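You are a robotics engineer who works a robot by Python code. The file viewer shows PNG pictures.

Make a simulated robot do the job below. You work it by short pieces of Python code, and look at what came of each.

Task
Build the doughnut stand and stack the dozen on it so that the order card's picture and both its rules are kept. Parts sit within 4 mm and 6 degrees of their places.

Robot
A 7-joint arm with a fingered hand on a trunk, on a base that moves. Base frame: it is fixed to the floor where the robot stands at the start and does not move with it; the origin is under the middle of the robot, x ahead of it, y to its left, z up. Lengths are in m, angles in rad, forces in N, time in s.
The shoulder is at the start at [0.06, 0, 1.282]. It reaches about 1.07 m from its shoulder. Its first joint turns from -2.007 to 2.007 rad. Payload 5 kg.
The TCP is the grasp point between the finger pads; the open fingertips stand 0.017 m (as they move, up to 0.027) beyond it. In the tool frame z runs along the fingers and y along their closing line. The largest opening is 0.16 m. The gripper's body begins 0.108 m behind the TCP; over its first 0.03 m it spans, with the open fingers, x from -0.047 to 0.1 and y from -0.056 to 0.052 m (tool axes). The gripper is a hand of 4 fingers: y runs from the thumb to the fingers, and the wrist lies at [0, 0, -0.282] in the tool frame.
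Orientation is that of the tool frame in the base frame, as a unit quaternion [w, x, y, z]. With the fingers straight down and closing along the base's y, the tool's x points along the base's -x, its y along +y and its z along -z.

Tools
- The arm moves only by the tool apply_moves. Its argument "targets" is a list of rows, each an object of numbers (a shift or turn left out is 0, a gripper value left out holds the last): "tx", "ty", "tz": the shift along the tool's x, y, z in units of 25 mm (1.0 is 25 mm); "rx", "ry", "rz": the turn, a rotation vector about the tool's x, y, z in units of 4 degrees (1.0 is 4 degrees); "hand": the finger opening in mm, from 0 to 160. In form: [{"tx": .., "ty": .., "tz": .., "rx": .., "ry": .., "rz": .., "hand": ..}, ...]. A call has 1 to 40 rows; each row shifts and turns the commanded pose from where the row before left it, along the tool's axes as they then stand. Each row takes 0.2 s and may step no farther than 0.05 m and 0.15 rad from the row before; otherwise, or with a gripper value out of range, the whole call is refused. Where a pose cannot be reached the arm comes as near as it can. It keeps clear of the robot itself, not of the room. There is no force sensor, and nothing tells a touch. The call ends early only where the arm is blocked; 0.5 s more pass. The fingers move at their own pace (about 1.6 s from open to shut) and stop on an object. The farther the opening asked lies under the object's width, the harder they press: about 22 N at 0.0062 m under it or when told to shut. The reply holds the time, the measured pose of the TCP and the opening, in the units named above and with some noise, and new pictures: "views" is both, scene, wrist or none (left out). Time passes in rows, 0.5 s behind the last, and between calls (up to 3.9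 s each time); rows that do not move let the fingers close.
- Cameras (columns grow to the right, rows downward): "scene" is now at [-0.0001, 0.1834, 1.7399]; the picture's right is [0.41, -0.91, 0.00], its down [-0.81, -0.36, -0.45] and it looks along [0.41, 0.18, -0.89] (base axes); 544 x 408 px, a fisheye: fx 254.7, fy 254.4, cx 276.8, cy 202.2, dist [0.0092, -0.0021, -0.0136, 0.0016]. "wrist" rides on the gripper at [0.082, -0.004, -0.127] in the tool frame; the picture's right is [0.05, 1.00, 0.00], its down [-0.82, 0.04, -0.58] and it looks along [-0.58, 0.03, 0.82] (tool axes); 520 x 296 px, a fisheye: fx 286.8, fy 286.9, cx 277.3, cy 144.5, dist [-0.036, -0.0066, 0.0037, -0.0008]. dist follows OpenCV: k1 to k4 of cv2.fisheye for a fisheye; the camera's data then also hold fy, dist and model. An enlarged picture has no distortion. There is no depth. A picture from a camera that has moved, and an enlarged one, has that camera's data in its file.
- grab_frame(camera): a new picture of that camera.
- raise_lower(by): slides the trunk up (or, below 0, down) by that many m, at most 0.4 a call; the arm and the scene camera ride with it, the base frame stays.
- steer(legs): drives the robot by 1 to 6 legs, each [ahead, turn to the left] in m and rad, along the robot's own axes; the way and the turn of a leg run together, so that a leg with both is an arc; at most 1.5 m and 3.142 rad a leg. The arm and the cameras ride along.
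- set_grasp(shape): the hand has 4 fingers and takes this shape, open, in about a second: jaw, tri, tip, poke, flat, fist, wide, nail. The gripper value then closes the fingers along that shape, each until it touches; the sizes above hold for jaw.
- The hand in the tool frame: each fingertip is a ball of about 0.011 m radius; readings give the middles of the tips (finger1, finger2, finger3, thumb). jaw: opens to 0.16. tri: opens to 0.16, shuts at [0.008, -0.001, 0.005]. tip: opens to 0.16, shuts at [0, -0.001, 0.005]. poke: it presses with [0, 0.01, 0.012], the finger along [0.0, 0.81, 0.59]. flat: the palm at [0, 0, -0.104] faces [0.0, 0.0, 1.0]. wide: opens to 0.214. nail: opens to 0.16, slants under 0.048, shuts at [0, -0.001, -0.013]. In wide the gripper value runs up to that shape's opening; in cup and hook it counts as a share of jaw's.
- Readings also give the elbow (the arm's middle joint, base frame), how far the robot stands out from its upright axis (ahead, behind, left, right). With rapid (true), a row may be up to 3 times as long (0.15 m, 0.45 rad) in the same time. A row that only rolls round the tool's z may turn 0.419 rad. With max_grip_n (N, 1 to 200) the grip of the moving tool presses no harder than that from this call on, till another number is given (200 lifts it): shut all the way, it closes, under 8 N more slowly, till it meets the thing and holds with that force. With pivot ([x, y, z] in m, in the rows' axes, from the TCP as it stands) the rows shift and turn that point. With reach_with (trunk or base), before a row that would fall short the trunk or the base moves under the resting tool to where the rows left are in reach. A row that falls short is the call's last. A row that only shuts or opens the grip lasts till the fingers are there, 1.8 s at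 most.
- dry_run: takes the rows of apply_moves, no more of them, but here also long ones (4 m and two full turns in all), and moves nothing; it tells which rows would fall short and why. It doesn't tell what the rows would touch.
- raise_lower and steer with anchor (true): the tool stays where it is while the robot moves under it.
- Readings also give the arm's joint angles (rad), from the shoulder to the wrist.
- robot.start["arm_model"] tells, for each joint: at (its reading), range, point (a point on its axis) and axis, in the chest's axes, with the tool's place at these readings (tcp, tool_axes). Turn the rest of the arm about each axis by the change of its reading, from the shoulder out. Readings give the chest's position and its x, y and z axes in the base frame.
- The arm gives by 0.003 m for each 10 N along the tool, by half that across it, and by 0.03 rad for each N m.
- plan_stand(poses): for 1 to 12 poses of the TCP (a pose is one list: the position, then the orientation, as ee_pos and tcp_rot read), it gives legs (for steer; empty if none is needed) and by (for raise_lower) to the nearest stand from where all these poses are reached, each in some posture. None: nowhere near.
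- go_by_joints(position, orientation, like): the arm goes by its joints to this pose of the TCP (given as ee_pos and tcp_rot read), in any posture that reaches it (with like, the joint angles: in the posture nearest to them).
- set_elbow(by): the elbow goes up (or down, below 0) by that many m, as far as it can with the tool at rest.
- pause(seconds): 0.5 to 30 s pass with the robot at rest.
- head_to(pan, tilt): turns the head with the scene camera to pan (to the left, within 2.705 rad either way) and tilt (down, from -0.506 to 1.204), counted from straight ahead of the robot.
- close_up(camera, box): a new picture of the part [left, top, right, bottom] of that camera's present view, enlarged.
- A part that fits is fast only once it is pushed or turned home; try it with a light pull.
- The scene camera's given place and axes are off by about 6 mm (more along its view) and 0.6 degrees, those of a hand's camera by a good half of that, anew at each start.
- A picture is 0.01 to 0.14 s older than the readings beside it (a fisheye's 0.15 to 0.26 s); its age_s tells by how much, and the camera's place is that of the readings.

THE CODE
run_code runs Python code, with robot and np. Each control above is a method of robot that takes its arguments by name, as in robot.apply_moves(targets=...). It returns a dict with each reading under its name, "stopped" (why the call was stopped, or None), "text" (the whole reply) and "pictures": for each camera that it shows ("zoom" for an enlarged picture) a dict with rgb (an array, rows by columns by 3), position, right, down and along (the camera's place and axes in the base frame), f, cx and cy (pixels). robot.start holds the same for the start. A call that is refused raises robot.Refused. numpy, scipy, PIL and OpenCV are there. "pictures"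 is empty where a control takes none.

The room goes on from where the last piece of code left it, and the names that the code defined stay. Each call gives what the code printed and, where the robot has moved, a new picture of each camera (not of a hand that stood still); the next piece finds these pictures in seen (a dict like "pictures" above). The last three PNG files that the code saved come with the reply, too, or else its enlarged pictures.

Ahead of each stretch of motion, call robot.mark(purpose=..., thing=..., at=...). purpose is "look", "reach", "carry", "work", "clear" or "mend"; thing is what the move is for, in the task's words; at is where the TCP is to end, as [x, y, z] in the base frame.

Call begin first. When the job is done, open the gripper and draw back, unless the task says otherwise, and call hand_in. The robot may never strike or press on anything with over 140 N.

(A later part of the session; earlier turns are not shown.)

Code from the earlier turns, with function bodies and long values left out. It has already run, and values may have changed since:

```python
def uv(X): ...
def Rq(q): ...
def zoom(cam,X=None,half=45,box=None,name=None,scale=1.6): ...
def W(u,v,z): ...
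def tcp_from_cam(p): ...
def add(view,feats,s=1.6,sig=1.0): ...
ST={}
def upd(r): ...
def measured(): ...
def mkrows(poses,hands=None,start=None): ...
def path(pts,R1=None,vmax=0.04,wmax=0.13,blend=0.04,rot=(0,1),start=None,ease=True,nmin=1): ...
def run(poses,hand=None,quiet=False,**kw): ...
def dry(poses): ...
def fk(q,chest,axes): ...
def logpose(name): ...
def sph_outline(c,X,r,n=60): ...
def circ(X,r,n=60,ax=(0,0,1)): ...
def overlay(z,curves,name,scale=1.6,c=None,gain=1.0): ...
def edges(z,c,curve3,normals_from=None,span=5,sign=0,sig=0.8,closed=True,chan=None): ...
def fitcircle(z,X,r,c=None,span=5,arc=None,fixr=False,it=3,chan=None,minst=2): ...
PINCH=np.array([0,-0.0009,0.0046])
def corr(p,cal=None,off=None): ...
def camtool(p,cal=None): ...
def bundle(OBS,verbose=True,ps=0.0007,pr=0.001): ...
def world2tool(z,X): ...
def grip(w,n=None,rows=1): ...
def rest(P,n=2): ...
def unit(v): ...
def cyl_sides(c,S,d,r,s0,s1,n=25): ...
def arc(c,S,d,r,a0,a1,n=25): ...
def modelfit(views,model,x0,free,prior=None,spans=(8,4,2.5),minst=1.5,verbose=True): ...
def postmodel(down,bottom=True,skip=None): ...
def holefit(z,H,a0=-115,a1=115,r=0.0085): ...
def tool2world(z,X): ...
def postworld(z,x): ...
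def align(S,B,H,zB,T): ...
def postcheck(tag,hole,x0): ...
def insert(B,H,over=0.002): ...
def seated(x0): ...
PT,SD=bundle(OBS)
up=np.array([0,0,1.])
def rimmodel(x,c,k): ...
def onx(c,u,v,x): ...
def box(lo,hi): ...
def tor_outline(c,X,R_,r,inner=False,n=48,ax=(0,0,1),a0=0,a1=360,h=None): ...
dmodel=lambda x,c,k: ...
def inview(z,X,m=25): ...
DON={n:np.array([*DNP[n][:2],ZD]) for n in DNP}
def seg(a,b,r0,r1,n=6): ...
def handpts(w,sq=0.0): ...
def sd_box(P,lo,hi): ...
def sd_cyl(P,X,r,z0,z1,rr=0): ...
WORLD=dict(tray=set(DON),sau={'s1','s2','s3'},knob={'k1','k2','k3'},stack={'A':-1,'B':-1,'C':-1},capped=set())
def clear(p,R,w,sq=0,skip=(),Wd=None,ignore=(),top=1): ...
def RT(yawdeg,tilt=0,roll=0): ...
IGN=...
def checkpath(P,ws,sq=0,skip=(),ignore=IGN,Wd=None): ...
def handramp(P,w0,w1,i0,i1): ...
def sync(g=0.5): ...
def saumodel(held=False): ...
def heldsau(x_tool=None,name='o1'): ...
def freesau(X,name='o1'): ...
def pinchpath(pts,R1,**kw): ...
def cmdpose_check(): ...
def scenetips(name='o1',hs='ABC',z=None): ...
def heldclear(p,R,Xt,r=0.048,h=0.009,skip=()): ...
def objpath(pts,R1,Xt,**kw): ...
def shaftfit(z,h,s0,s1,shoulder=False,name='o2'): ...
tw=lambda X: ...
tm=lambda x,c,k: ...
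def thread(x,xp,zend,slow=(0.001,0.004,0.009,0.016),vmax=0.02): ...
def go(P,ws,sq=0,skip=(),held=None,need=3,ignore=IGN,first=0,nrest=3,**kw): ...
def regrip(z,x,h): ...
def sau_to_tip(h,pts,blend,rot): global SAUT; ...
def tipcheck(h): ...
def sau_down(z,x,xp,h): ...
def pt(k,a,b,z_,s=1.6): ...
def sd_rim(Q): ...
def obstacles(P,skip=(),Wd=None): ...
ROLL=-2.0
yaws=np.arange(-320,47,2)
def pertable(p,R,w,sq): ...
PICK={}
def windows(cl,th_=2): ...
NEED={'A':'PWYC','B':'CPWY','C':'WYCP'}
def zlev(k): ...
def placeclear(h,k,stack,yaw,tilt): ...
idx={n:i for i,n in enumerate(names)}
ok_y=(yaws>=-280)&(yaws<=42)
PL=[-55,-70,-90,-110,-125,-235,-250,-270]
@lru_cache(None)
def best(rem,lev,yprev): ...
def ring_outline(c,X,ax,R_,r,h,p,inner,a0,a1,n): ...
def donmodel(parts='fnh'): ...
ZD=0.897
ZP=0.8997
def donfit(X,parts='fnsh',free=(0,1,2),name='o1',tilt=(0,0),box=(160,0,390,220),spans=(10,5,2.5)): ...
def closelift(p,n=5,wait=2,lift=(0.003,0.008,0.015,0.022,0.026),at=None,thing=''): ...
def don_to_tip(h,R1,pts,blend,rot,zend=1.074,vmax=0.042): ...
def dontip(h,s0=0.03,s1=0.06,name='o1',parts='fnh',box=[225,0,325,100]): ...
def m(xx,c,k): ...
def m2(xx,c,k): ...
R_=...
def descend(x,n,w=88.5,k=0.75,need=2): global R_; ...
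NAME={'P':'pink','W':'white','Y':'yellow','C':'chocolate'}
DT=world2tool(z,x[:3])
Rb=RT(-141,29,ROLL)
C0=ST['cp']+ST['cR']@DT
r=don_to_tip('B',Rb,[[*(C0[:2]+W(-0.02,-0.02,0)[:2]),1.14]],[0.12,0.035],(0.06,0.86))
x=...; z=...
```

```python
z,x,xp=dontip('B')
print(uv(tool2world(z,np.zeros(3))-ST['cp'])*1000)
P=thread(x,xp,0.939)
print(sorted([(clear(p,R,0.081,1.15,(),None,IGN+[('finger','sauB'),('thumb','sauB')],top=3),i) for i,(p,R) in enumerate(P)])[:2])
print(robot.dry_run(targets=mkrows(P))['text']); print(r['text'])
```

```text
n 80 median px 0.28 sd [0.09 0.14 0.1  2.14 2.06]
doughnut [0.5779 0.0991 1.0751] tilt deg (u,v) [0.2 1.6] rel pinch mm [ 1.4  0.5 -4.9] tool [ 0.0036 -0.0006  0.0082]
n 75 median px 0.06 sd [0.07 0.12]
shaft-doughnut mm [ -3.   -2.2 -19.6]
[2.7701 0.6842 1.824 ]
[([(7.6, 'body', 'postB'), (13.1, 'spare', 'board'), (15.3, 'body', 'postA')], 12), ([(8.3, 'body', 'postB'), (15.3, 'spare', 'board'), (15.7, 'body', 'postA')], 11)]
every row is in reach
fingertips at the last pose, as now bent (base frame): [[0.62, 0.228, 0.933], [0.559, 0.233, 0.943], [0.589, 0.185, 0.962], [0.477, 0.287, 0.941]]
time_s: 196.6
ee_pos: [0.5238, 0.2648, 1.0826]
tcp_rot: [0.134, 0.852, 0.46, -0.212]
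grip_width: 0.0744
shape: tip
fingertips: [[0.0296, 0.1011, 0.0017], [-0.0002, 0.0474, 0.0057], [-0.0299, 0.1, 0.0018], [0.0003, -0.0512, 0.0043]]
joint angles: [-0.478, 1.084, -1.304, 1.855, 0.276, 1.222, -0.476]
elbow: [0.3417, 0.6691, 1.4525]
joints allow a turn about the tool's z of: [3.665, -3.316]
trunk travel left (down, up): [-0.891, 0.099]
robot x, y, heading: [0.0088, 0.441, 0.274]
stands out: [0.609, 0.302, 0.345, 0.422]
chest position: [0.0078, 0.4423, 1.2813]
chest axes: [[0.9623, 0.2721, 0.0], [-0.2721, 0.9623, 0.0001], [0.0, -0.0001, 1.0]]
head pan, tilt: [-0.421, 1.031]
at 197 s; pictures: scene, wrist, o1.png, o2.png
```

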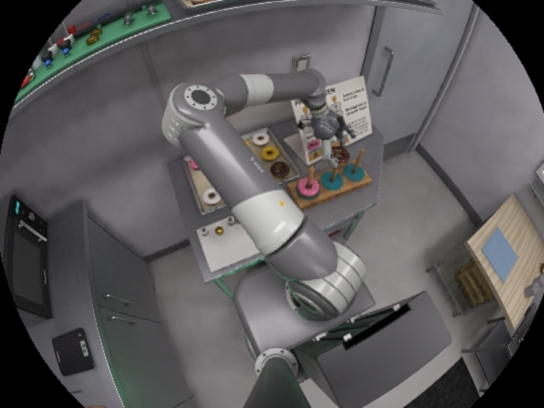

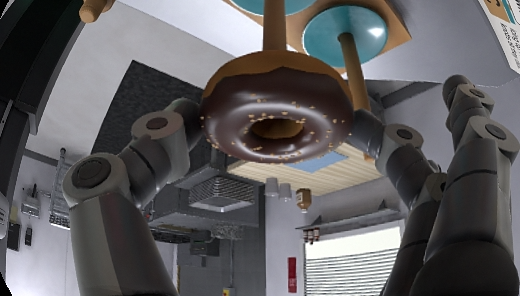

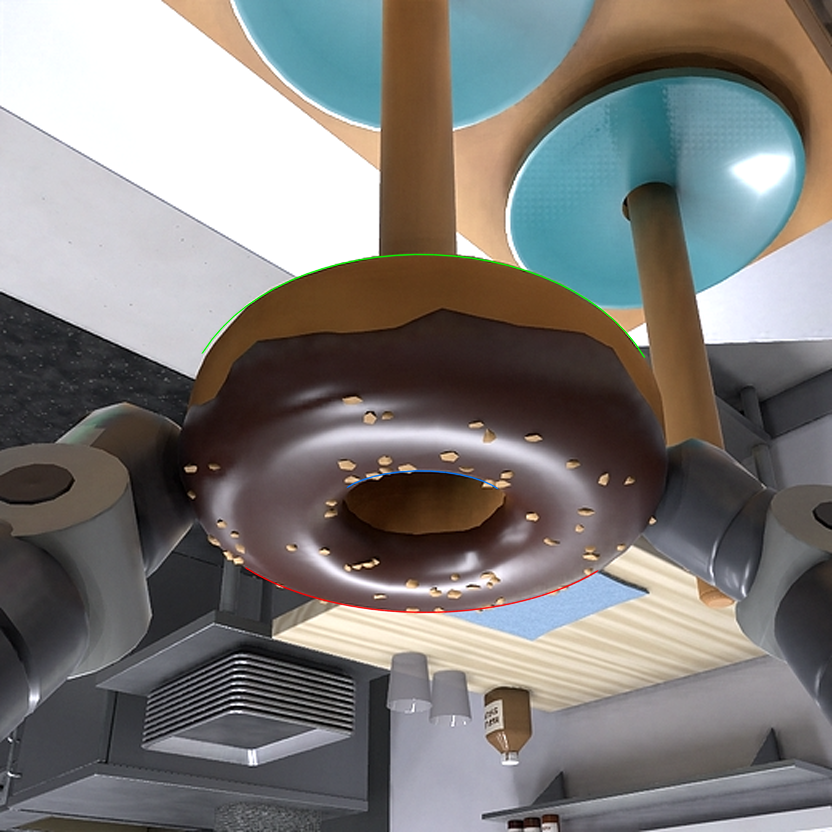

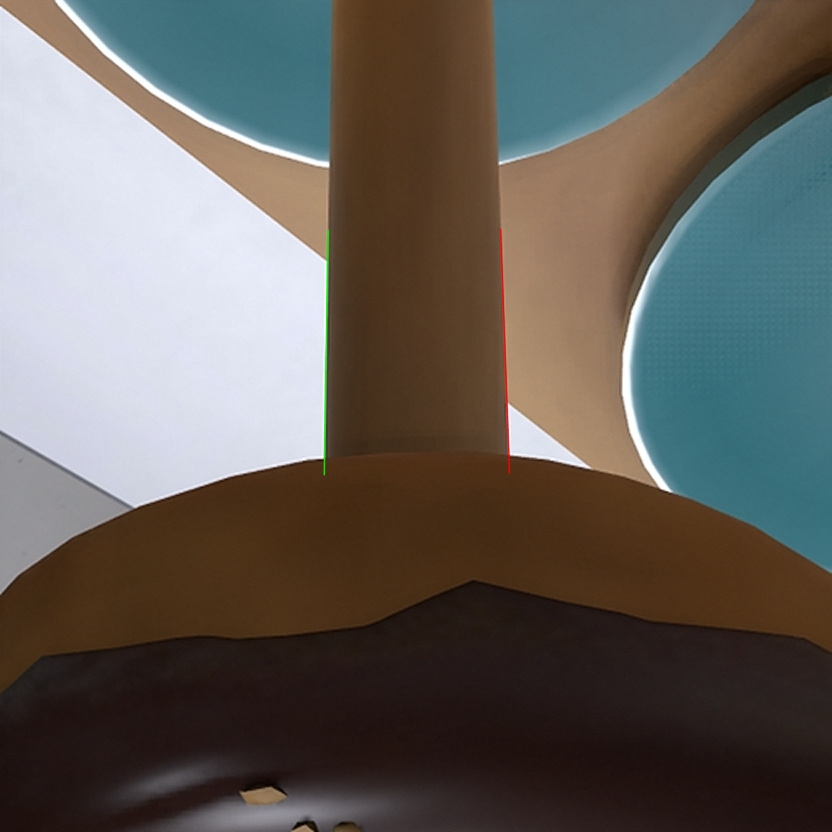

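```python
def lower(h,zend,k=0.8,lean=(0,0),need=3,extra=()):
    global P
    t=np.array([*(x[:2]+k*(xp[:2]-x[:2])),xp[2]])
    P=thread(x,t,zend); z0,z1=P[3][0][2],P[-1][0][2]
    P=[(p+W(lean[0],lean[1],0)*max(0,(z0-p[2])/(z0-z1)),R) for p,R in P]
    robot.mark(purpose='carry',thing='doughnut onto post '+h,at=[float(a) for a in P[-1][0]])
    return go(P,81,sq=1.15,ignore=IGN+[('finger','sau'+h),('thumb','sau'+h),('finger','stack'+h),('thumb','stack'+h)]+list(extra),need=need,nrest=1)
def seatcheck(h,s0=0.035,s1=0.075,box=[200,110,360,296]):
    z,x=donfit(ST['mp']+ST['mR']@DT,'fnh',free=(0,1,2,3,4))
    def m(xx,c,k): return cyl_sides(c,xx[:3],up,0.008,s0,s1,40)
    zs=zoom('wrist',box=box); cs=corr(zs)
    xs=modelfit([(zs,cs)],m,[*x[:3]],[0,1],spans=(16,6,2.5)); print('shaft',uv(xs[:3]),'shaft-doughnut',(1000*uv(xs[:3]-x[:3])).round(1))
    overlay(zs,m(xs,cs,0),'o2',scale=1.2,gain=1.5); return z,x,xs
r=lower('B',0.9395)
if r is not None: z,x,xs=seatcheck('B')
```

```text
rows 13 least room [((8.5, 'body', 'postB'), 12), ((9.1, 'body', 'postB'), 11), ((11.1, 'body', 'postB'), 10)]
t 199.5 rows 14 tcp uvz [0.5755 0.0987 0.9467] err mm [2.  1.7 0.1] read mm [ 0.4  1.2 -0.2] rot err deg [-0.26 -0.08 -0.19] w 0.0744 q [-0.389, 1.264, -1.101, 1.843, 0.517, 1.007, -0.396]
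n 71 median px 0.41 sd [0.09 0.15 0.1  2.14 2.25]
doughnut [0.5743 0.0976 0.9376] tilt deg (u,v) [-0.5  0.6] rel pinch mm [ 1.  -0.2 -5.1] tool [ 0.003  -0.0003  0.0088]
n 80 median px 0.08 sd [0.09 0.15]
shaft [0.5757 0.0981 0.9376] shaft-doughnut [1.4 0.5 0. ]
at 200 s; pictures: scene, wrist, o1.png, o2.png
```

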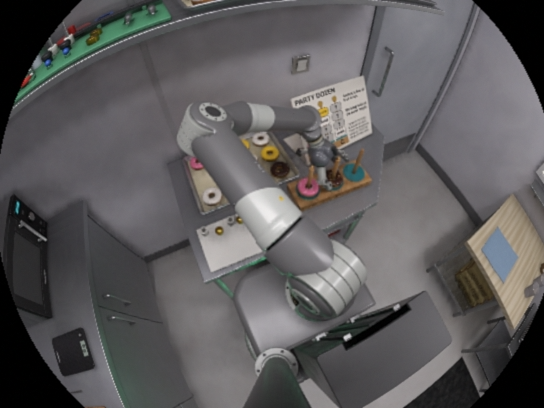

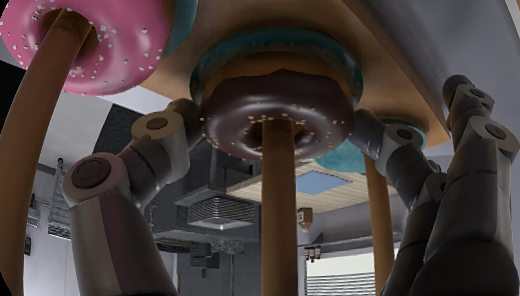

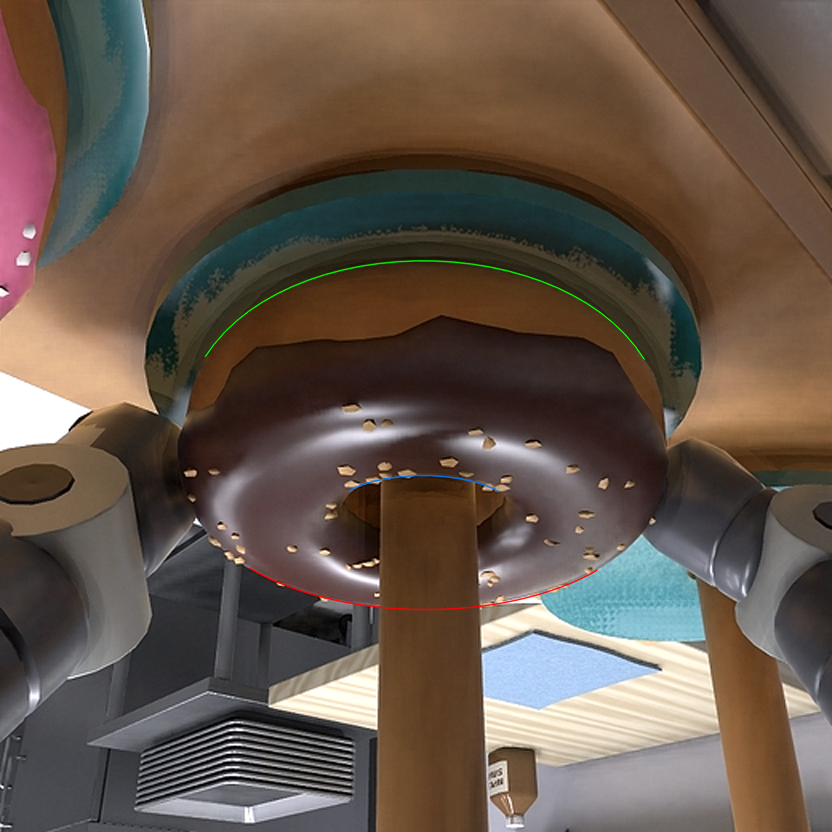

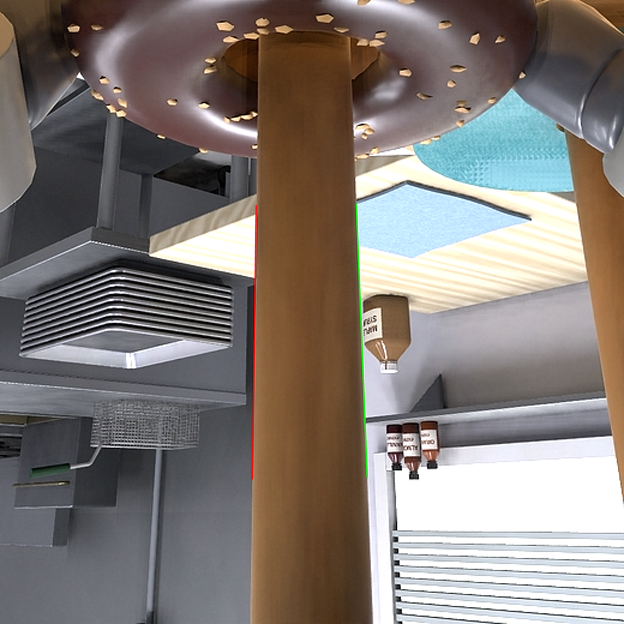

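```python
def release(h,w=92,thing='doughnut'):
    robot.mark(purpose='clear',thing=thing+' on post '+h,at=[float(a) for a in ST['cp']+[0,0,0.15]])
    grip(w,rows=1); WORLD['stack'][h]+=1
def to_don(n,R1,via=None,ztop=1.14,zin=0.19,blend=(0.07,0.1),rot=(0.25,0.85),w=92,hz=0.035,move=True,need=3,vmax=0.045):
    global P
    pin=ST['cp']+ST['cR']@PINCH; D=np.array([*DON[n][:2],ZP])
    pts=[[pin[0],pin[1],ztop]]+(via or [])+[D+[0,0,zin],D+[0,0,hz]]
    P=pinchpath(pts,R1,vmax=vmax,wmax=0.145,blend=list(blend),rot=rot)
    if not move:
        print(len(P),sorted([(clear(p,R,w/1000,0,(),None,IGN),i) for i,(p,R) in enumerate(P)])[:6]); print(robot.dry_run(targets=mkrows(P[:40]))['text']); return
    robot.mark(purpose='reach',thing=NAME[n[0]]+' doughnut',at=[float(a) for a in D])
    return go(P,w,need=need,nrest=2)
def lookdon(n,parts='fnsh',box=(140,0,410,230)):
    z,x=donfit(np.array([*DON[n][:2],ZD]),parts,free=(0,1,2),box=box); print('from map',(1000*uv(x[:3]-DON[n])).round(1)); return z,x
release('B',thing='chocolate doughnut')
r=to_don('W3',RT(-38,29,ROLL),rot=(0.2,0.85))
if r is not None: z,x=lookdon('W3')
```

```text
t 201.0 w 0.0922 tips [[-0.0003, 0.0559, 0.0072], [0.0, -0.0586, 0.0036]] read mm [ 1.5  1.  -0.4]
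rows 26 least room [((4.9, 'finger', 'stackB'), 0), ((7.5, 'thumb', 'stackB'), 1), ((15.8, 'thumb', 'stackB'), 2)]
t 206.8 rows 28 tcp uvz [0.7255 0.5585 0.9391] err mm [-0.6  0.8  0.3] read mm [-0.8  1.3 -0.8] rot err deg [ 0.09 -0.09  0.12] w 0.0927 q [-1.129, 0.932, -0.731, 2.035, 0.471, 0.195, -0.805]
n 104 median px 0.43 sd [0.11 0.07 0.1 ]
doughnut [0.7288 0.5559 0.8967] tilt deg (u,v) [0. 0.] rel pinch mm [  1.9  -0.7 -38.3] tool [ 0.0169 -0.0015  0.039 ]
from map [ 1.4  0.1 -0.8]
at 207 s; pictures: scene, wrist, o1.png
```

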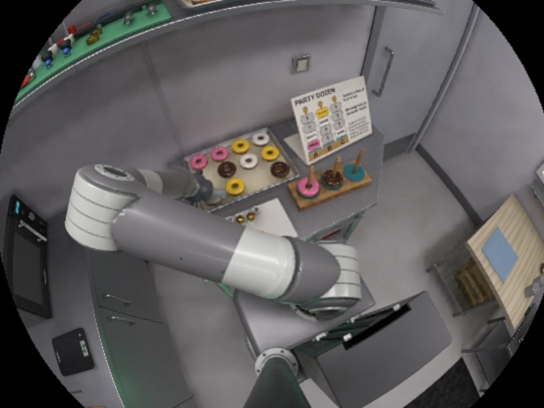

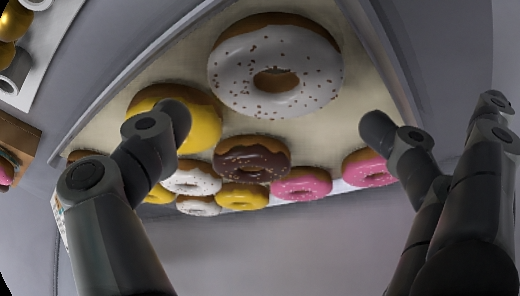

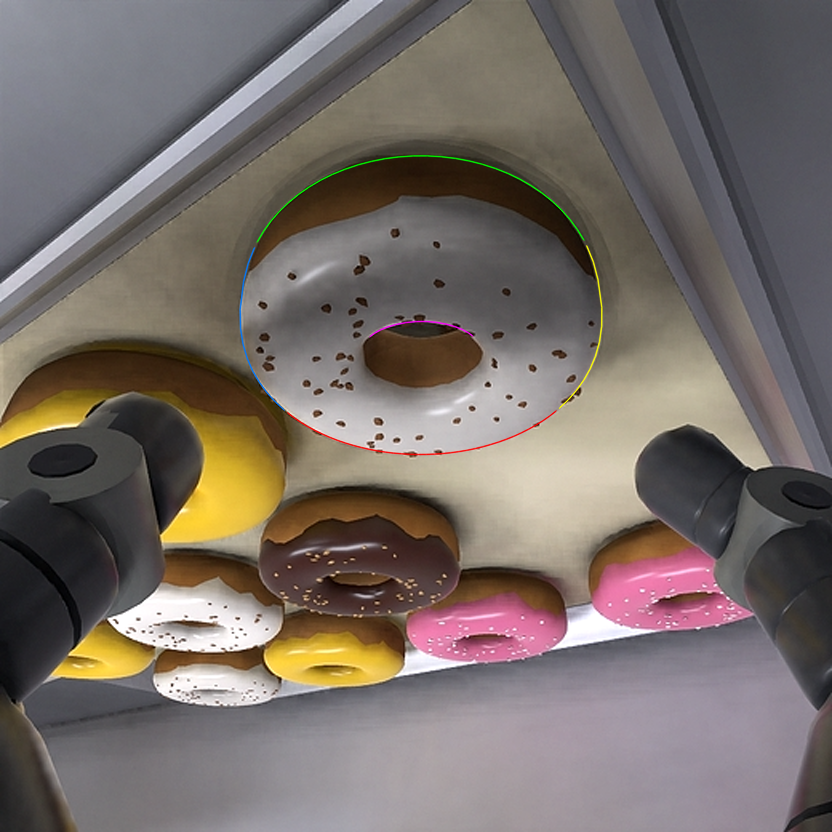

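```python
print(r['elbow'],r['stands out'])
def picklift(n,h,w=88.5,k=0.75,need=2):
    global z,x,DT,r
    r=descend(x,n,w,k,need)
    if r is None: return False
    closelift(None,5,at=[float(a) for a in PT[h][:2]]+[float(zlev(WORLD['stack'][h]+1))],thing=NAME[n[0]]+' doughnut onto post '+h)
    WORLD['tray'].discard(n)
    z,x=donfit(ST['mp']+ST['mR']@(PINCH+ST['mR'].T@[0,0,-0.0035]),'fnh',free=(0,1,2,3,4)); DT=world2tool(z,x[:3]); return True
picklift('W3','C')
```

```text
[0.1495, 0.7762, 1.4894] [0.688, 0.302, 0.368, 0.345]
rows 5 least room [((2.7, 'thumb', 'W3'), 3), ((2.7, 'thumb', 'W3'), 4), ((3.9, 'thumb', 'W3'), 2)]
t 208.3 rows 5 tcp uvz [0.727  0.557  0.9034] err mm [-0.5 -0.3 -0.4] read mm [-0.3  1.  -1.4] rot err deg [ 0.18 -0.09  0.03] w 0.0886 q [-1.077, 0.997, -0.667, 2.002, 0.499, 0.136, -0.78]
t 210.0 w 0.0731 tips [[-0.0001, 0.0466, 0.0057], [-0.0002, -0.0514, 0.004]] read mm [-0.   0.9 -1.3]
t 211.3 rows 5 tcp uvz [0.7278 0.5584 0.9297] err mm [ 0.3  1.2 -0. ] read mm [0.  2.3 0.6] rot err deg [ 0.07 -0.06  0.06] w 0.0731 q [-1.11, 0.948, -0.714, 2.021, 0.466, 0.183, -0.791]
[[ 0.0297  0.1016  0.0007]
 [-0.0001  0.0466  0.0057]
 [-0.0306  0.1     0.002 ]
 [-0.0002 -0.0514  0.004 ]]
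n 80 median px 0.29 sd [0.18 0.09 0.12 2.19 1.93]
doughnut [0.7276 0.5573 0.923 ] tilt deg (u,v) [-0.5  0.2] rel pinch mm [-1.5  0.9 -2.7] tool [ 0.0028 -0.0011  0.0061]
at 211 s; pictures: scene, wrist, o1.png
```

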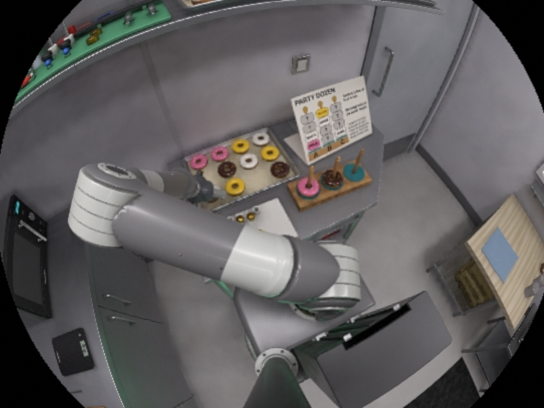

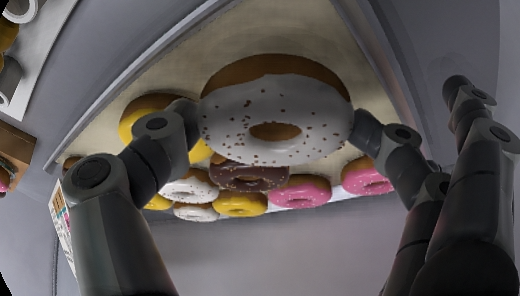

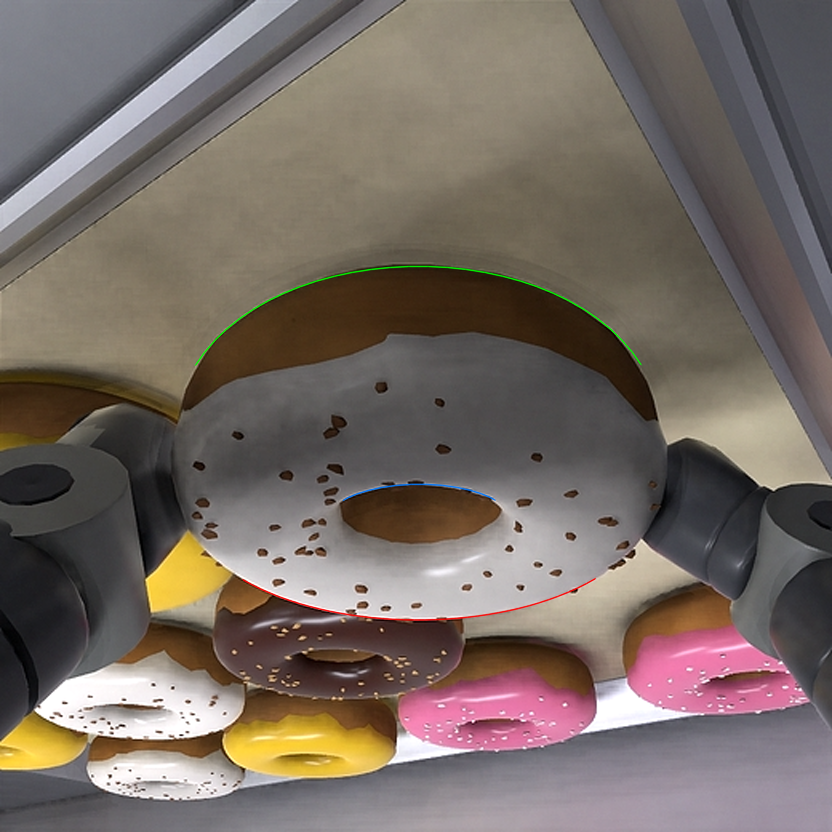

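```python
def placeopts(h,k,tilt,ys):
    out=[]
    for y in ys:
        R_=RT(y,tilt,ROLL); o=[]; ig=IGN+[('finger','sau'+h),('thumb','sau'+h),('finger','stack'+h),('thumb','stack'+h)]
        for dz in (0,0.04,0.08):
            p_=np.array([*PT[h][:2],0.9415+0.029*(k-1)+dz])-R_@PINCH
            o+= [clear(p_,R_,0.081,1.15,(),None,ig),clear(p_,R_,0.092,0,(),None,ig)]
        out.append((y,min(o)))
    return out
print(placeopts('C',1,29,range(-160,-100,5)))
C0=ST['cp']+ST['cR']@DT
r=don_to_tip('C',RT(-141,29,ROLL),[[*(C0[:2]+W(-0.03,-0.10,0)[:2]),1.145]],[0.15,0.035],(0.06,0.86))
if r is not None: z,x,xp=dontip('C')
```

```text
[(-160, (1.6, 'thumb', 'stackB')), (-155, (4.3, 'thumb', 'stackB')), (-150, (7.4, 'thumb', 'stackB')), (-145, (11.1, 'body', 'postC')), (-140, (11.1, 'body', 'postC')), (-135, (8.3, 'body', 'postB')), (-130, (0.4, 'body', 'postB')), (-125, (-6.7, 'body', 'postB')), (-120, (-15.5, 'body', 'postB')), (-115, (-19.7, 'body', 'postB')), (-110, (-17.2, 'body', 'postB')), (-105, (-14.0, 'body', 'postB'))]
rows 26 least room [((18.3, 'spare', 'rim'), 0), ((22.0, 'spare', 'rim'), 1), ((32.9, 'spare', 'rim'), 2)]
held room [((9.2, 'postC'), 25), ((11.0, 'postC'), 24), ((11.9, 'postC'), 23)]
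t 217.0 rows 28 tcp uvz [ 0.5729 -0.0105  1.0817] err mm [0.9 2.2 1. ] read mm [1.5 2.  0.9] rot err deg [-0.21 -0.05 -0.31] w 0.0732 q [-0.192, 1.119, -1.246, 1.665, 0.281, 1.203, -0.576]
n 80 median px 0.26 sd [0.12 0.15 0.11 1.85 2.11]
doughnut [ 0.572  -0.0102  1.0746] tilt deg (u,v) [0.9 1. ] rel pinch mm [ 1.3  1.1 -3.1] tool [ 0.003  -0.001   0.0065]
n 79 median px 0.11 sd [0.07 0.13]
shaft-doughnut mm [ -1.4  -1.6 -19.1]
at 217 s; pictures: scene, wrist, o1.png, o2.png
```

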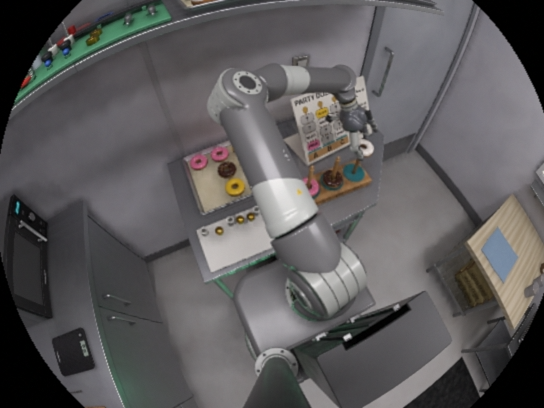

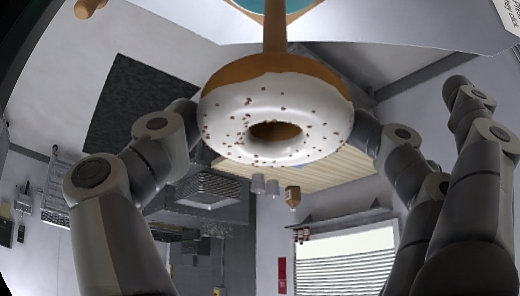

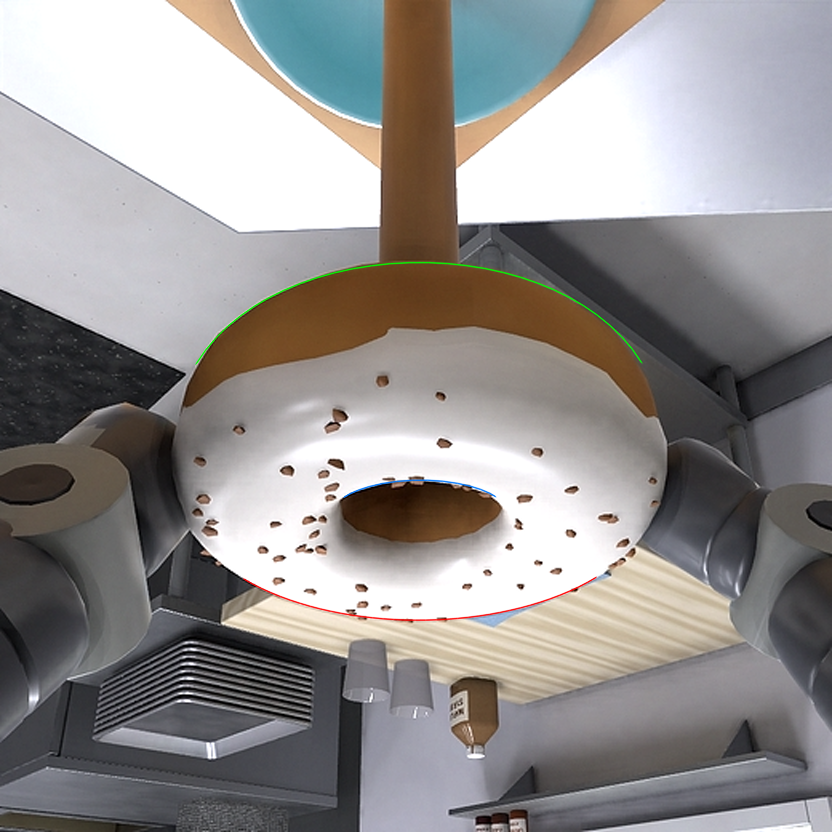

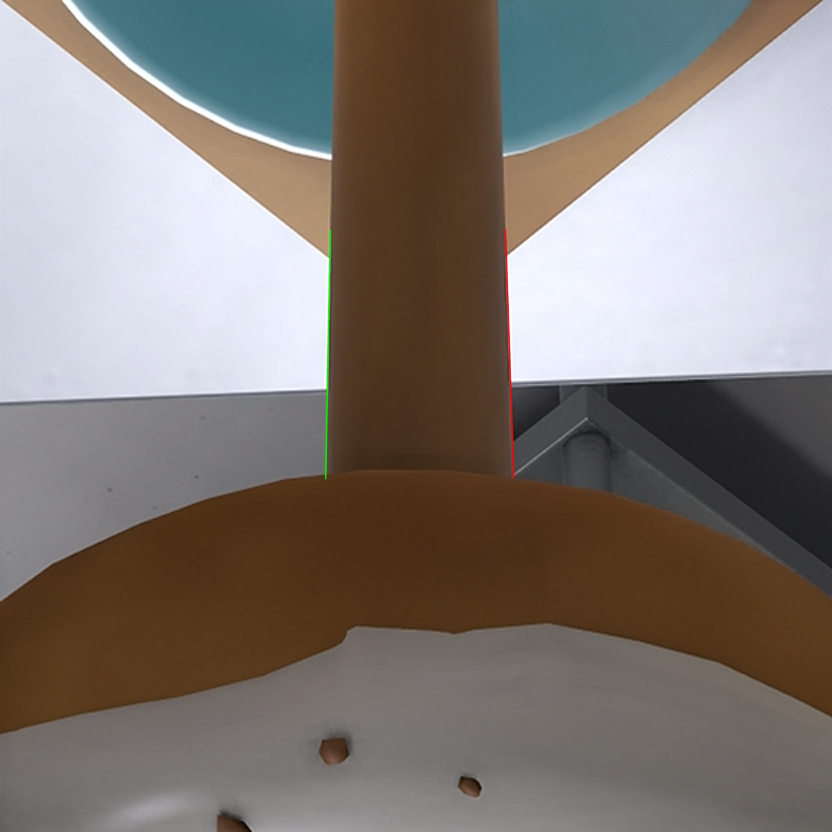

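```python
r=lower('C',0.9393,k=0.4)
if r is not None: z,x,xs=seatcheck('C')
```

```text
rows 13 least room [((8.3, 'body', 'postC'), 12), ((9.3, 'body', 'postC'), 11), ((10.9, 'body', 'postC'), 10)]
t 220.0 rows 14 tcp uvz [ 0.573  -0.011   0.9471] err mm [1.6 2.3 1.6] read mm [1.9 1.8 1.6] rot err deg [-0.27 -0.1  -0.31] w 0.0731 q [-0.133, 1.311, -1.1, 1.648, 0.494, 1.016, -0.494]
n 72 median px 0.23 sd [0.09 0.15 0.11 2.08 2.06]
doughnut [ 0.5716 -0.0111  0.9396] tilt deg (u,v) [1.1 1.3] rel pinch mm [ 0.7  0.8 -3.4] tool [ 0.0026 -0.0011  0.007 ]
n 80 median px 0.17 sd [0.12 0.19]
shaft [ 0.5708 -0.0121  0.9396] shaft-doughnut [-0.7 -1.   0. ]
at 220 s; pictures: scene, wrist, o1.png, o2.png
```

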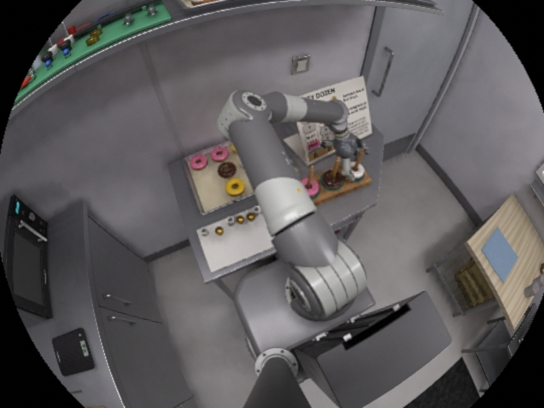

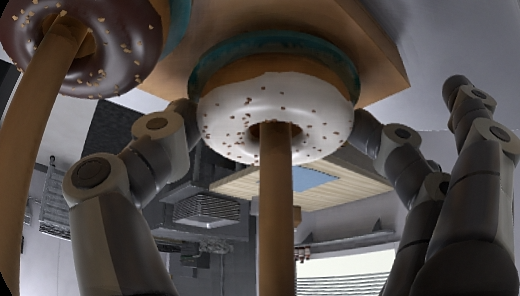

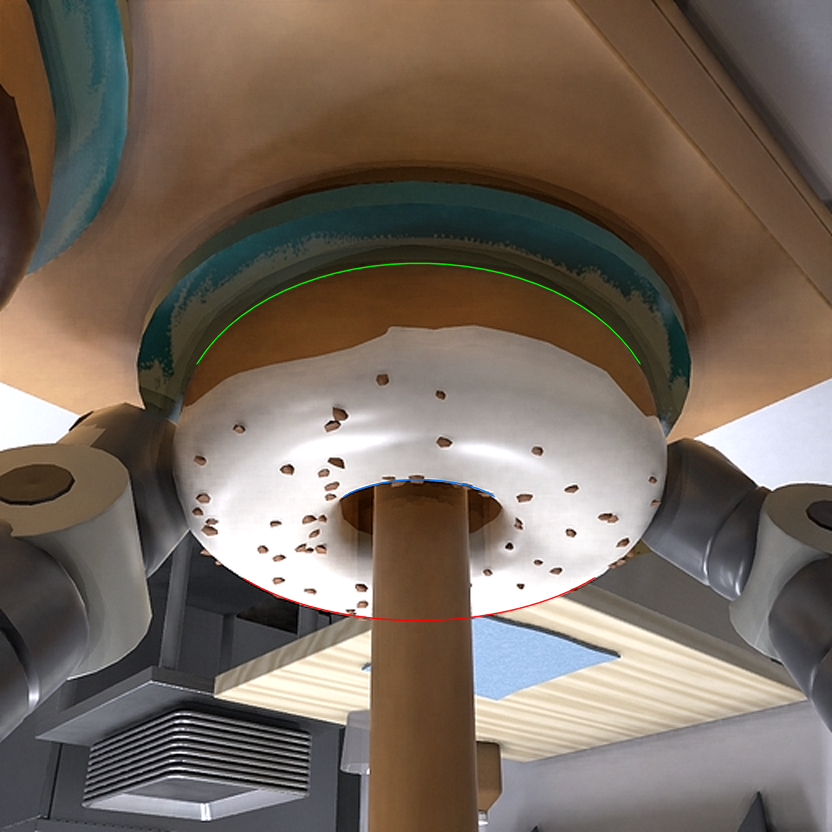

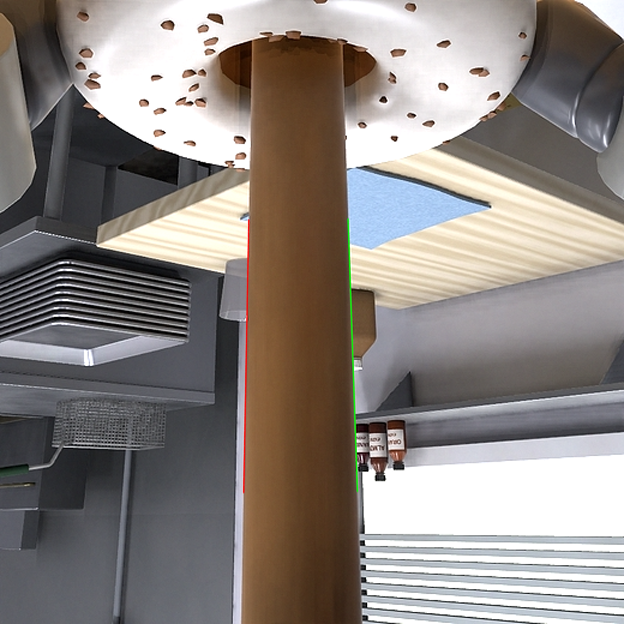

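```python
print(PL, yaws[0],yaws[-1],len(yaws), yaws[ok_y].min(), yaws[ok_y].max(), idx)
print(robot.start['arm_model'] if len(str(robot.start['arm_model']))<1500 else [j['range'] for j in robot.start['arm_model']['joints']])
rem=tuple(sorted(WORLD['tray']))
for n in rem:
    T=PICK[n,0]; cl=np.minimum(T[:,[idx[m] for m in rem]].min(1),T[:,12]); print(n,windows(cl,2),' alone:',windows(T[:,12],2))
```

```text
[-55, -70, -90, -110, -125, -235, -250, -270] -320 46 184 -280 42 {'P1': 0, 'P2': 1, 'Y1': 2, 'W1': 3, 'P3': 4, 'C1': 5, 'W2': 6, 'Y2': 7, 'W3': 8, 'Y3': 9, 'C2': 10, 'C3': 11}
{'at': [-0.15917, 0.24609, -0.28362, 1.95721, -0.21764, 1.1123, -2.03715], 'range': [[-1.95477, 1.95477], [-0.31416, 2.70526], [-2.56563, 2.56563], [0.03491, 2.56563], [-2.86234, 2.86234], [-2.86234, 2.86234], [-3.00197, 3.00197]], 'point': [[0.0599, -0.0001, -0.0999], [0.0599, -0.0001, 0.0001], [0.0879, 0.0044, 0.1126], [0.1911, 0.0098, 0.3661], [0.3151, -0.0076, 0.3249], [0.5296, -0.0433, 0.1693], [0.5296, -0.0433, 0.0993]], 'axis': [[0.0, 0.0001, -1.0], [-0.1586, 0.9873, 0.0001], [0.2405, 0.0386, 0.9699], [0.1157, 0.991, -0.0681], [0.8021, -0.1336, -0.5821], [0.3895, 0.7734, -0.5002], [0.0, 0.0, -1.0]], 'slides': [False, False, False, False, False, False, False], 'tcp': [0.5296, -0.0433, -0.1125], 'tool_axes': [[-1.0, 0.0001, 0.0], [0.0001, 1.0, 0.0], [0.0, 0.0, -1.0]]}
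C1 ['-320..-316(-320:8.9)', '28..44(38:11.5)']  alone: ['-320..46(-320:26.1)']
C3 ['-320..-304(-310:5.4)', '-148..-136(-140:5.3)', '40..46(46:5.3)']  alone: ['-320..-304(-310:5.4)', '-148..-132(-140:5.3)', '-48..-40(-44:4.6)', '40..46(46:5.3)']
P1 ['-320..-306(-314:5.7)', '34..46(46:5.7)']  alone: ['-320..-306(-314:5.7)', '-234..-226(-228:4.7)', '34..46(46:5.7)']
P2 []  alone: ['-320..-308(-320:9.5)', '-232..-226(-228:4.2)', '-24..46(2:26.1)']
W1 []  alone: ['-320..-310(-316:5.4)', '-230..-228(-228:2.2)', '36..46(44:5.4)']
W2 []  alone: ['-320..46(-320:26.1)']
Y1 []  alone: ['-320..-310(-320:8.7)', '-230..-228(-228:3.2)', '-22..46(2:26.1)']
Y2 ['-222..-210(-218:5.5)', '-150..-136(-142:5.5)']  alone: ['-320..-210(-268:21.8)', '-150..-38(-88:26.1)', '38..46(46:6.8)']
Y3 ['-320..-308(-320:7.6)', '-232..-170(-180:20.9)', '-42..46(-12:26.1)']  alone: ['-320..-308(-320:7.6)', '-232..-134(-176:26.1)', '-46..46(-12:26.1)']
at 220 s; pictures: none, as the robot has not moved
```

```python
from functools import lru_cache
PLy=[-40,-50,-60,-70,-80,-90,-100,-110,-120,-130,-140,-230,-240,-250,-260,-270]
@lru_cache(None)
def pc(h,lev,y):
    st=dict(zip('ABC',lev)); return placeclear(h,st[h]+1,st,y,0)[0]
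@lru_cache(None)
def best2(rem,lev,yprev):
    if not rem: return 0,()
    res=(1e9,())
    for hi,h in enumerate('ABC'):
        if lev[hi]==4: continue
        col=NEED[h][lev[hi]]
        okp=[a for a in PLy if pc(h,lev,a)>=12]
        if not okp: continue
        for n in rem:
            if n[0]!=col: continue
            T=PICK[n,0]; cl=np.minimum(T[:,[idx[m] for m in rem]].min(1),T[:,12]); cl=np.where((yaws>=-275)&(yaws<=44),cl,-9)
            if n in('P1','P2','Y1','W1'): cl=np.where(yaws<-100,-9,cl)
            cand=[i for i in range(len(yaws)) if cl[i]>2 and (cl[i]>=cl[max(0,i-4):i+5].max() and cl[i]<12 or (cl[i]>=12 and i%5==0))]
            for i in cand:
                y=int(yaws[i])
                yp=min(okp,key=lambda a:abs(a-y))
                l2=list(lev); l2[hi]+=1
                sub=best2(tuple(m for m in rem if m!=n),tuple(l2),yp)
                cost=sub[0]+(abs(y-yprev)+abs(y-yp))/30+max(0,9-cl[i])**1.5*0.6+0.3*(lev[hi]-min(lev))
                if cost<res[0]: res=(cost,((n,h,lev[hi]+1,y,yp,round(float(cl[i]),1),pc(h,lev,yp)),)+sub[1])
    return res
import time; t0=time.time()
b=best2(rem,(1,1,1),-140); print(b[0],time.time()-t0)
for s_ in b[1]: print(s_)
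```

```text
44.302387702282324 18.178487300872803
('Y3', 'C', 2, -30, -50, 12.5, 18.1)
('P1', 'B', 2, 42, -50, 5.3, 17.9)
('C1', 'C', 3, -36, -50, 11.0, 18.1)
('P2', 'C', 4, 38, -40, 10.8, 18.4)
('W2', 'A', 2, -36, -40, 11.0, 19.2)
('Y1', 'A', 3, 36, -40, 10.1, 26.8)
('W1', 'B', 3, 42, -60, 5.1, 21.4)
('Y2', 'B', 4, -52, -50, 10.4, 17.9)
('C3', 'A', 4, -44, -40, 4.6, 19.2)
at 220 s; pictures: none, as the robot has not moved
```

```python
PLAN=list(b[1])
release('C',thing='white doughnut')
r=to_don('Y3',RT(-30,0,ROLL),rot=(0.22,0.9),zin=0.2,blend=(0.06,0.12))
if r is not None: z,x=lookdon('Y3')
```

```text
t 221.5 w 0.0921 tips [[0.0002, 0.0552, 0.0072], [-0.0002, -0.0578, 0.0038]] read mm [1.6 1.5 1.6]
rows 27 least room [((4.5, 'thumb', 'stackC'), 0), ((6.1, 'thumb', 'stackC'), 1), ((13.4, 'thumb', 'stackC'), 2)]
t 227.5 rows 29 tcp uvz [0.7281 0.4568 0.9405] err mm [-0.6  0.6  1.1] read mm [-0.3  0.3 -0.4] rot err deg [ 0.11 -0.03 -0.34] w 0.0925 q [-0.476, 0.822, -0.497, 1.857, 0.508, 0.726, -1.73]
n 104 median px 0.34 sd [0.07 0.05 0.14]
doughnut [0.7295 0.4558 0.8952] tilt deg (u,v) [0. 0.] rel pinch mm [  1.7  -0.3 -40.6] tool [-0.0016 -0.0017  0.0452]
from map [ 1.2  0.3 -2.3]
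at 228 s; pictures: scene, wrist, o1.png
```

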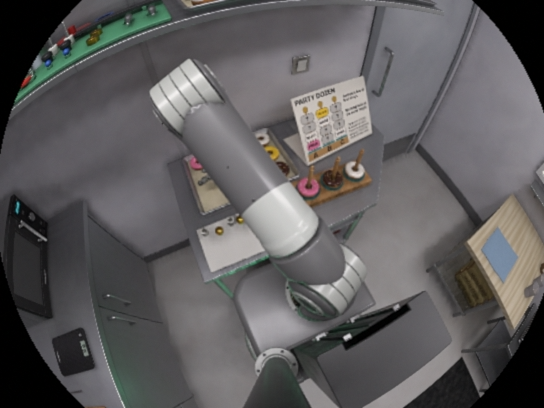

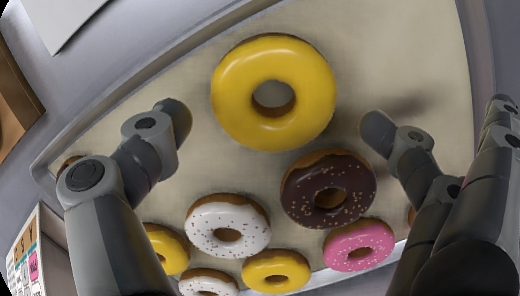

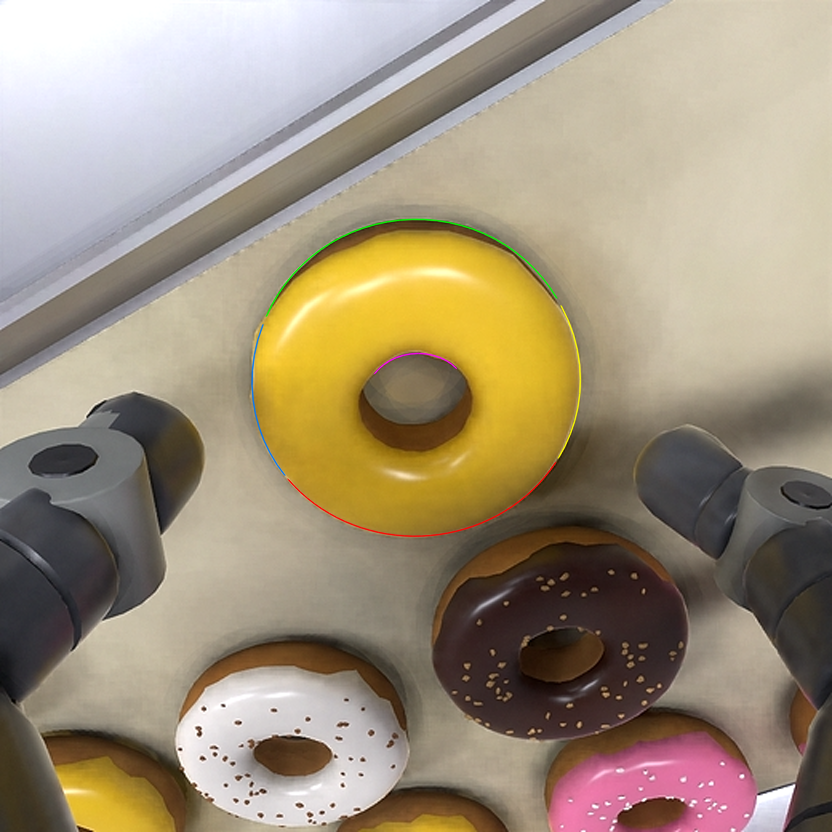

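```python
def toplane(z,x,zz):
    o=np.array(corr(z)['position']); x=x.copy(); x[:3]=o+(x[:3]-o)*(zz-o[2])/(x[2]-o[2]); return x
def lookdon(n,parts='fnsh',box=(140,0,410,230)):
    z,x=donfit(np.array([*DON[n][:2],ZD]),parts,free=(0,1,2),box=box); x=toplane(z,x,0.8968)
    print('from map',(1000*uv(x[:3]-DON[n])).round(1),'rel pinch',(1000*uv(x[:3]-tool2world(z,PINCH))).round(1)); return z,x
x=toplane(z,x,0.8968)
picklift('Y3','C',w=92)
```

```text
rows 5 least room [((4.5, 'thumb', 'Y3'), 3), ((4.5, 'thumb', 'Y3'), 4), ((5.6, 'thumb', 'Y3'), 2)]
t 228.8 rows 5 tcp uvz [0.7296 0.4579 0.9052] err mm [0.2 1.8 0.9] read mm [-0.   2.1  0.5] rot err deg [-0.01  0.06 -0.37] w 0.0925 q [-0.452, 0.89, -0.466, 1.836, 0.574, 0.675, -1.754]
t 230.5 w 0.0748 tips [[0.0001, 0.0466, 0.0057], [0.0011, -0.0519, 0.0036]] read mm [-0.2  2.3  0.4]
t 231.9 rows 5 tcp uvz [0.7286 0.4563 0.9308] err mm [-0.9  0.1  0.5] read mm [0.1 0.4 1.4] rot err deg [ 0.01 -0.07 -0.36] w 0.0748 q [-0.471, 0.838, -0.492, 1.852, 0.527, 0.716, -1.737]
[[ 0.0295  0.1009  0.0018]
 [ 0.0001  0.0466  0.0057]
 [-0.0308  0.1007  0.0019]
 [ 0.0011 -0.0519  0.0036]]
n 80 median px 0.3 sd [0.08 0.06 0.15 3.91 3.73]
doughnut [0.729  0.4549 0.9211] tilt deg (u,v) [-1.  -0.6] rel pinch mm [ 0.8 -0.7 -5.1] tool [-0.001  -0.0013  0.0097]
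at 232 s; pictures: scene, wrist, o1.png
```

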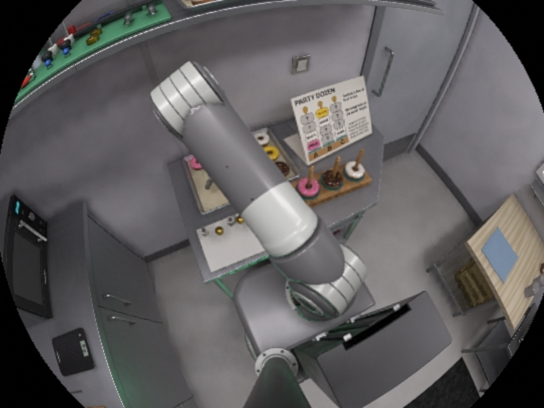

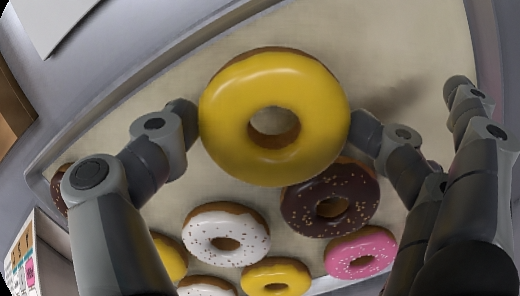

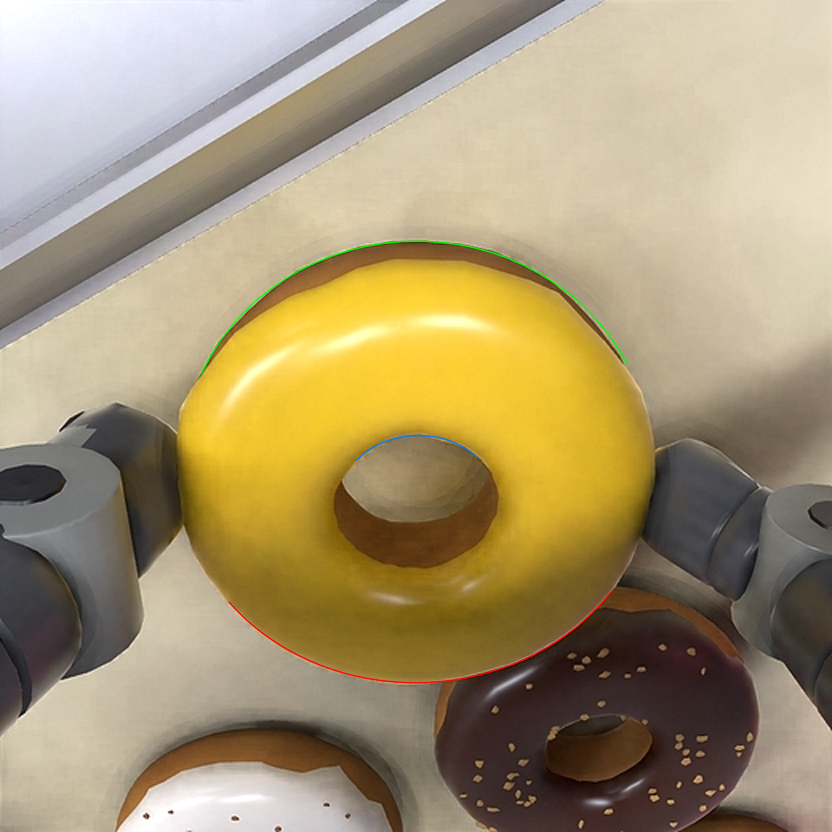

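```python
print(placeopts('C',2,0,range(-70,-30,10)))
DT=np.array([DT[0]+0.0004,DT[1],0.009])
C0=ST['cp']+ST['cR']@DT
r=don_to_tip('C',RT(-52,0,ROLL),[[*(C0[:2]+W(-0.02,-0.06,0)[:2]),1.14]],[0.14,0.035],(0.1,0.85),zend=1.072)
if r is not None:
    z,x=donfit(ST['mp']+ST['mR']@DT,'fnh',free=(0,1,2,3,4))
    zp=zoom('wrist',box=[230,80,320,170],name='o2')
```

```text
[(-70, (11.6, 'body', 'postC')), (-60, (11.6, 'body', 'postC')), (-50, (11.6, 'body', 'postC')), (-40, (9.9, 'spare', 'stackB'))]
rows 23 least room [((29.0, 'spare', 'C1'), 0), ((34.7, 'spare', 'C1'), 1), ((36.2, 'finger', 'postC'), 22)]
held room [((8.4, 'postC'), 22), ((11.0, 'postC'), 21), ((11.3, 'postC'), 20)]
t 237.0 rows 25 tcp uvz [ 0.5736 -0.0102  1.0825] err mm [2.1 1.  1.4] read mm [1.8 1.7 0.1] rot err deg [ 0.16 -0.06 -0.28] w 0.0744 q [0.29, 0.712, -0.766, 1.695, 0.297, 1.159, -2.293]
n 80 median px 0.4 sd [0.07 0.07 0.15 3.74 3.85]
doughnut [ 0.5736 -0.0119  1.0724] tilt deg (u,v) [-0.2  1.3] rel pinch mm [ 0.7 -1.2 -5.5] tool [-0.0014 -0.0013  0.0101]
at 237 s; pictures: scene, wrist, o1.png, o2.png
```

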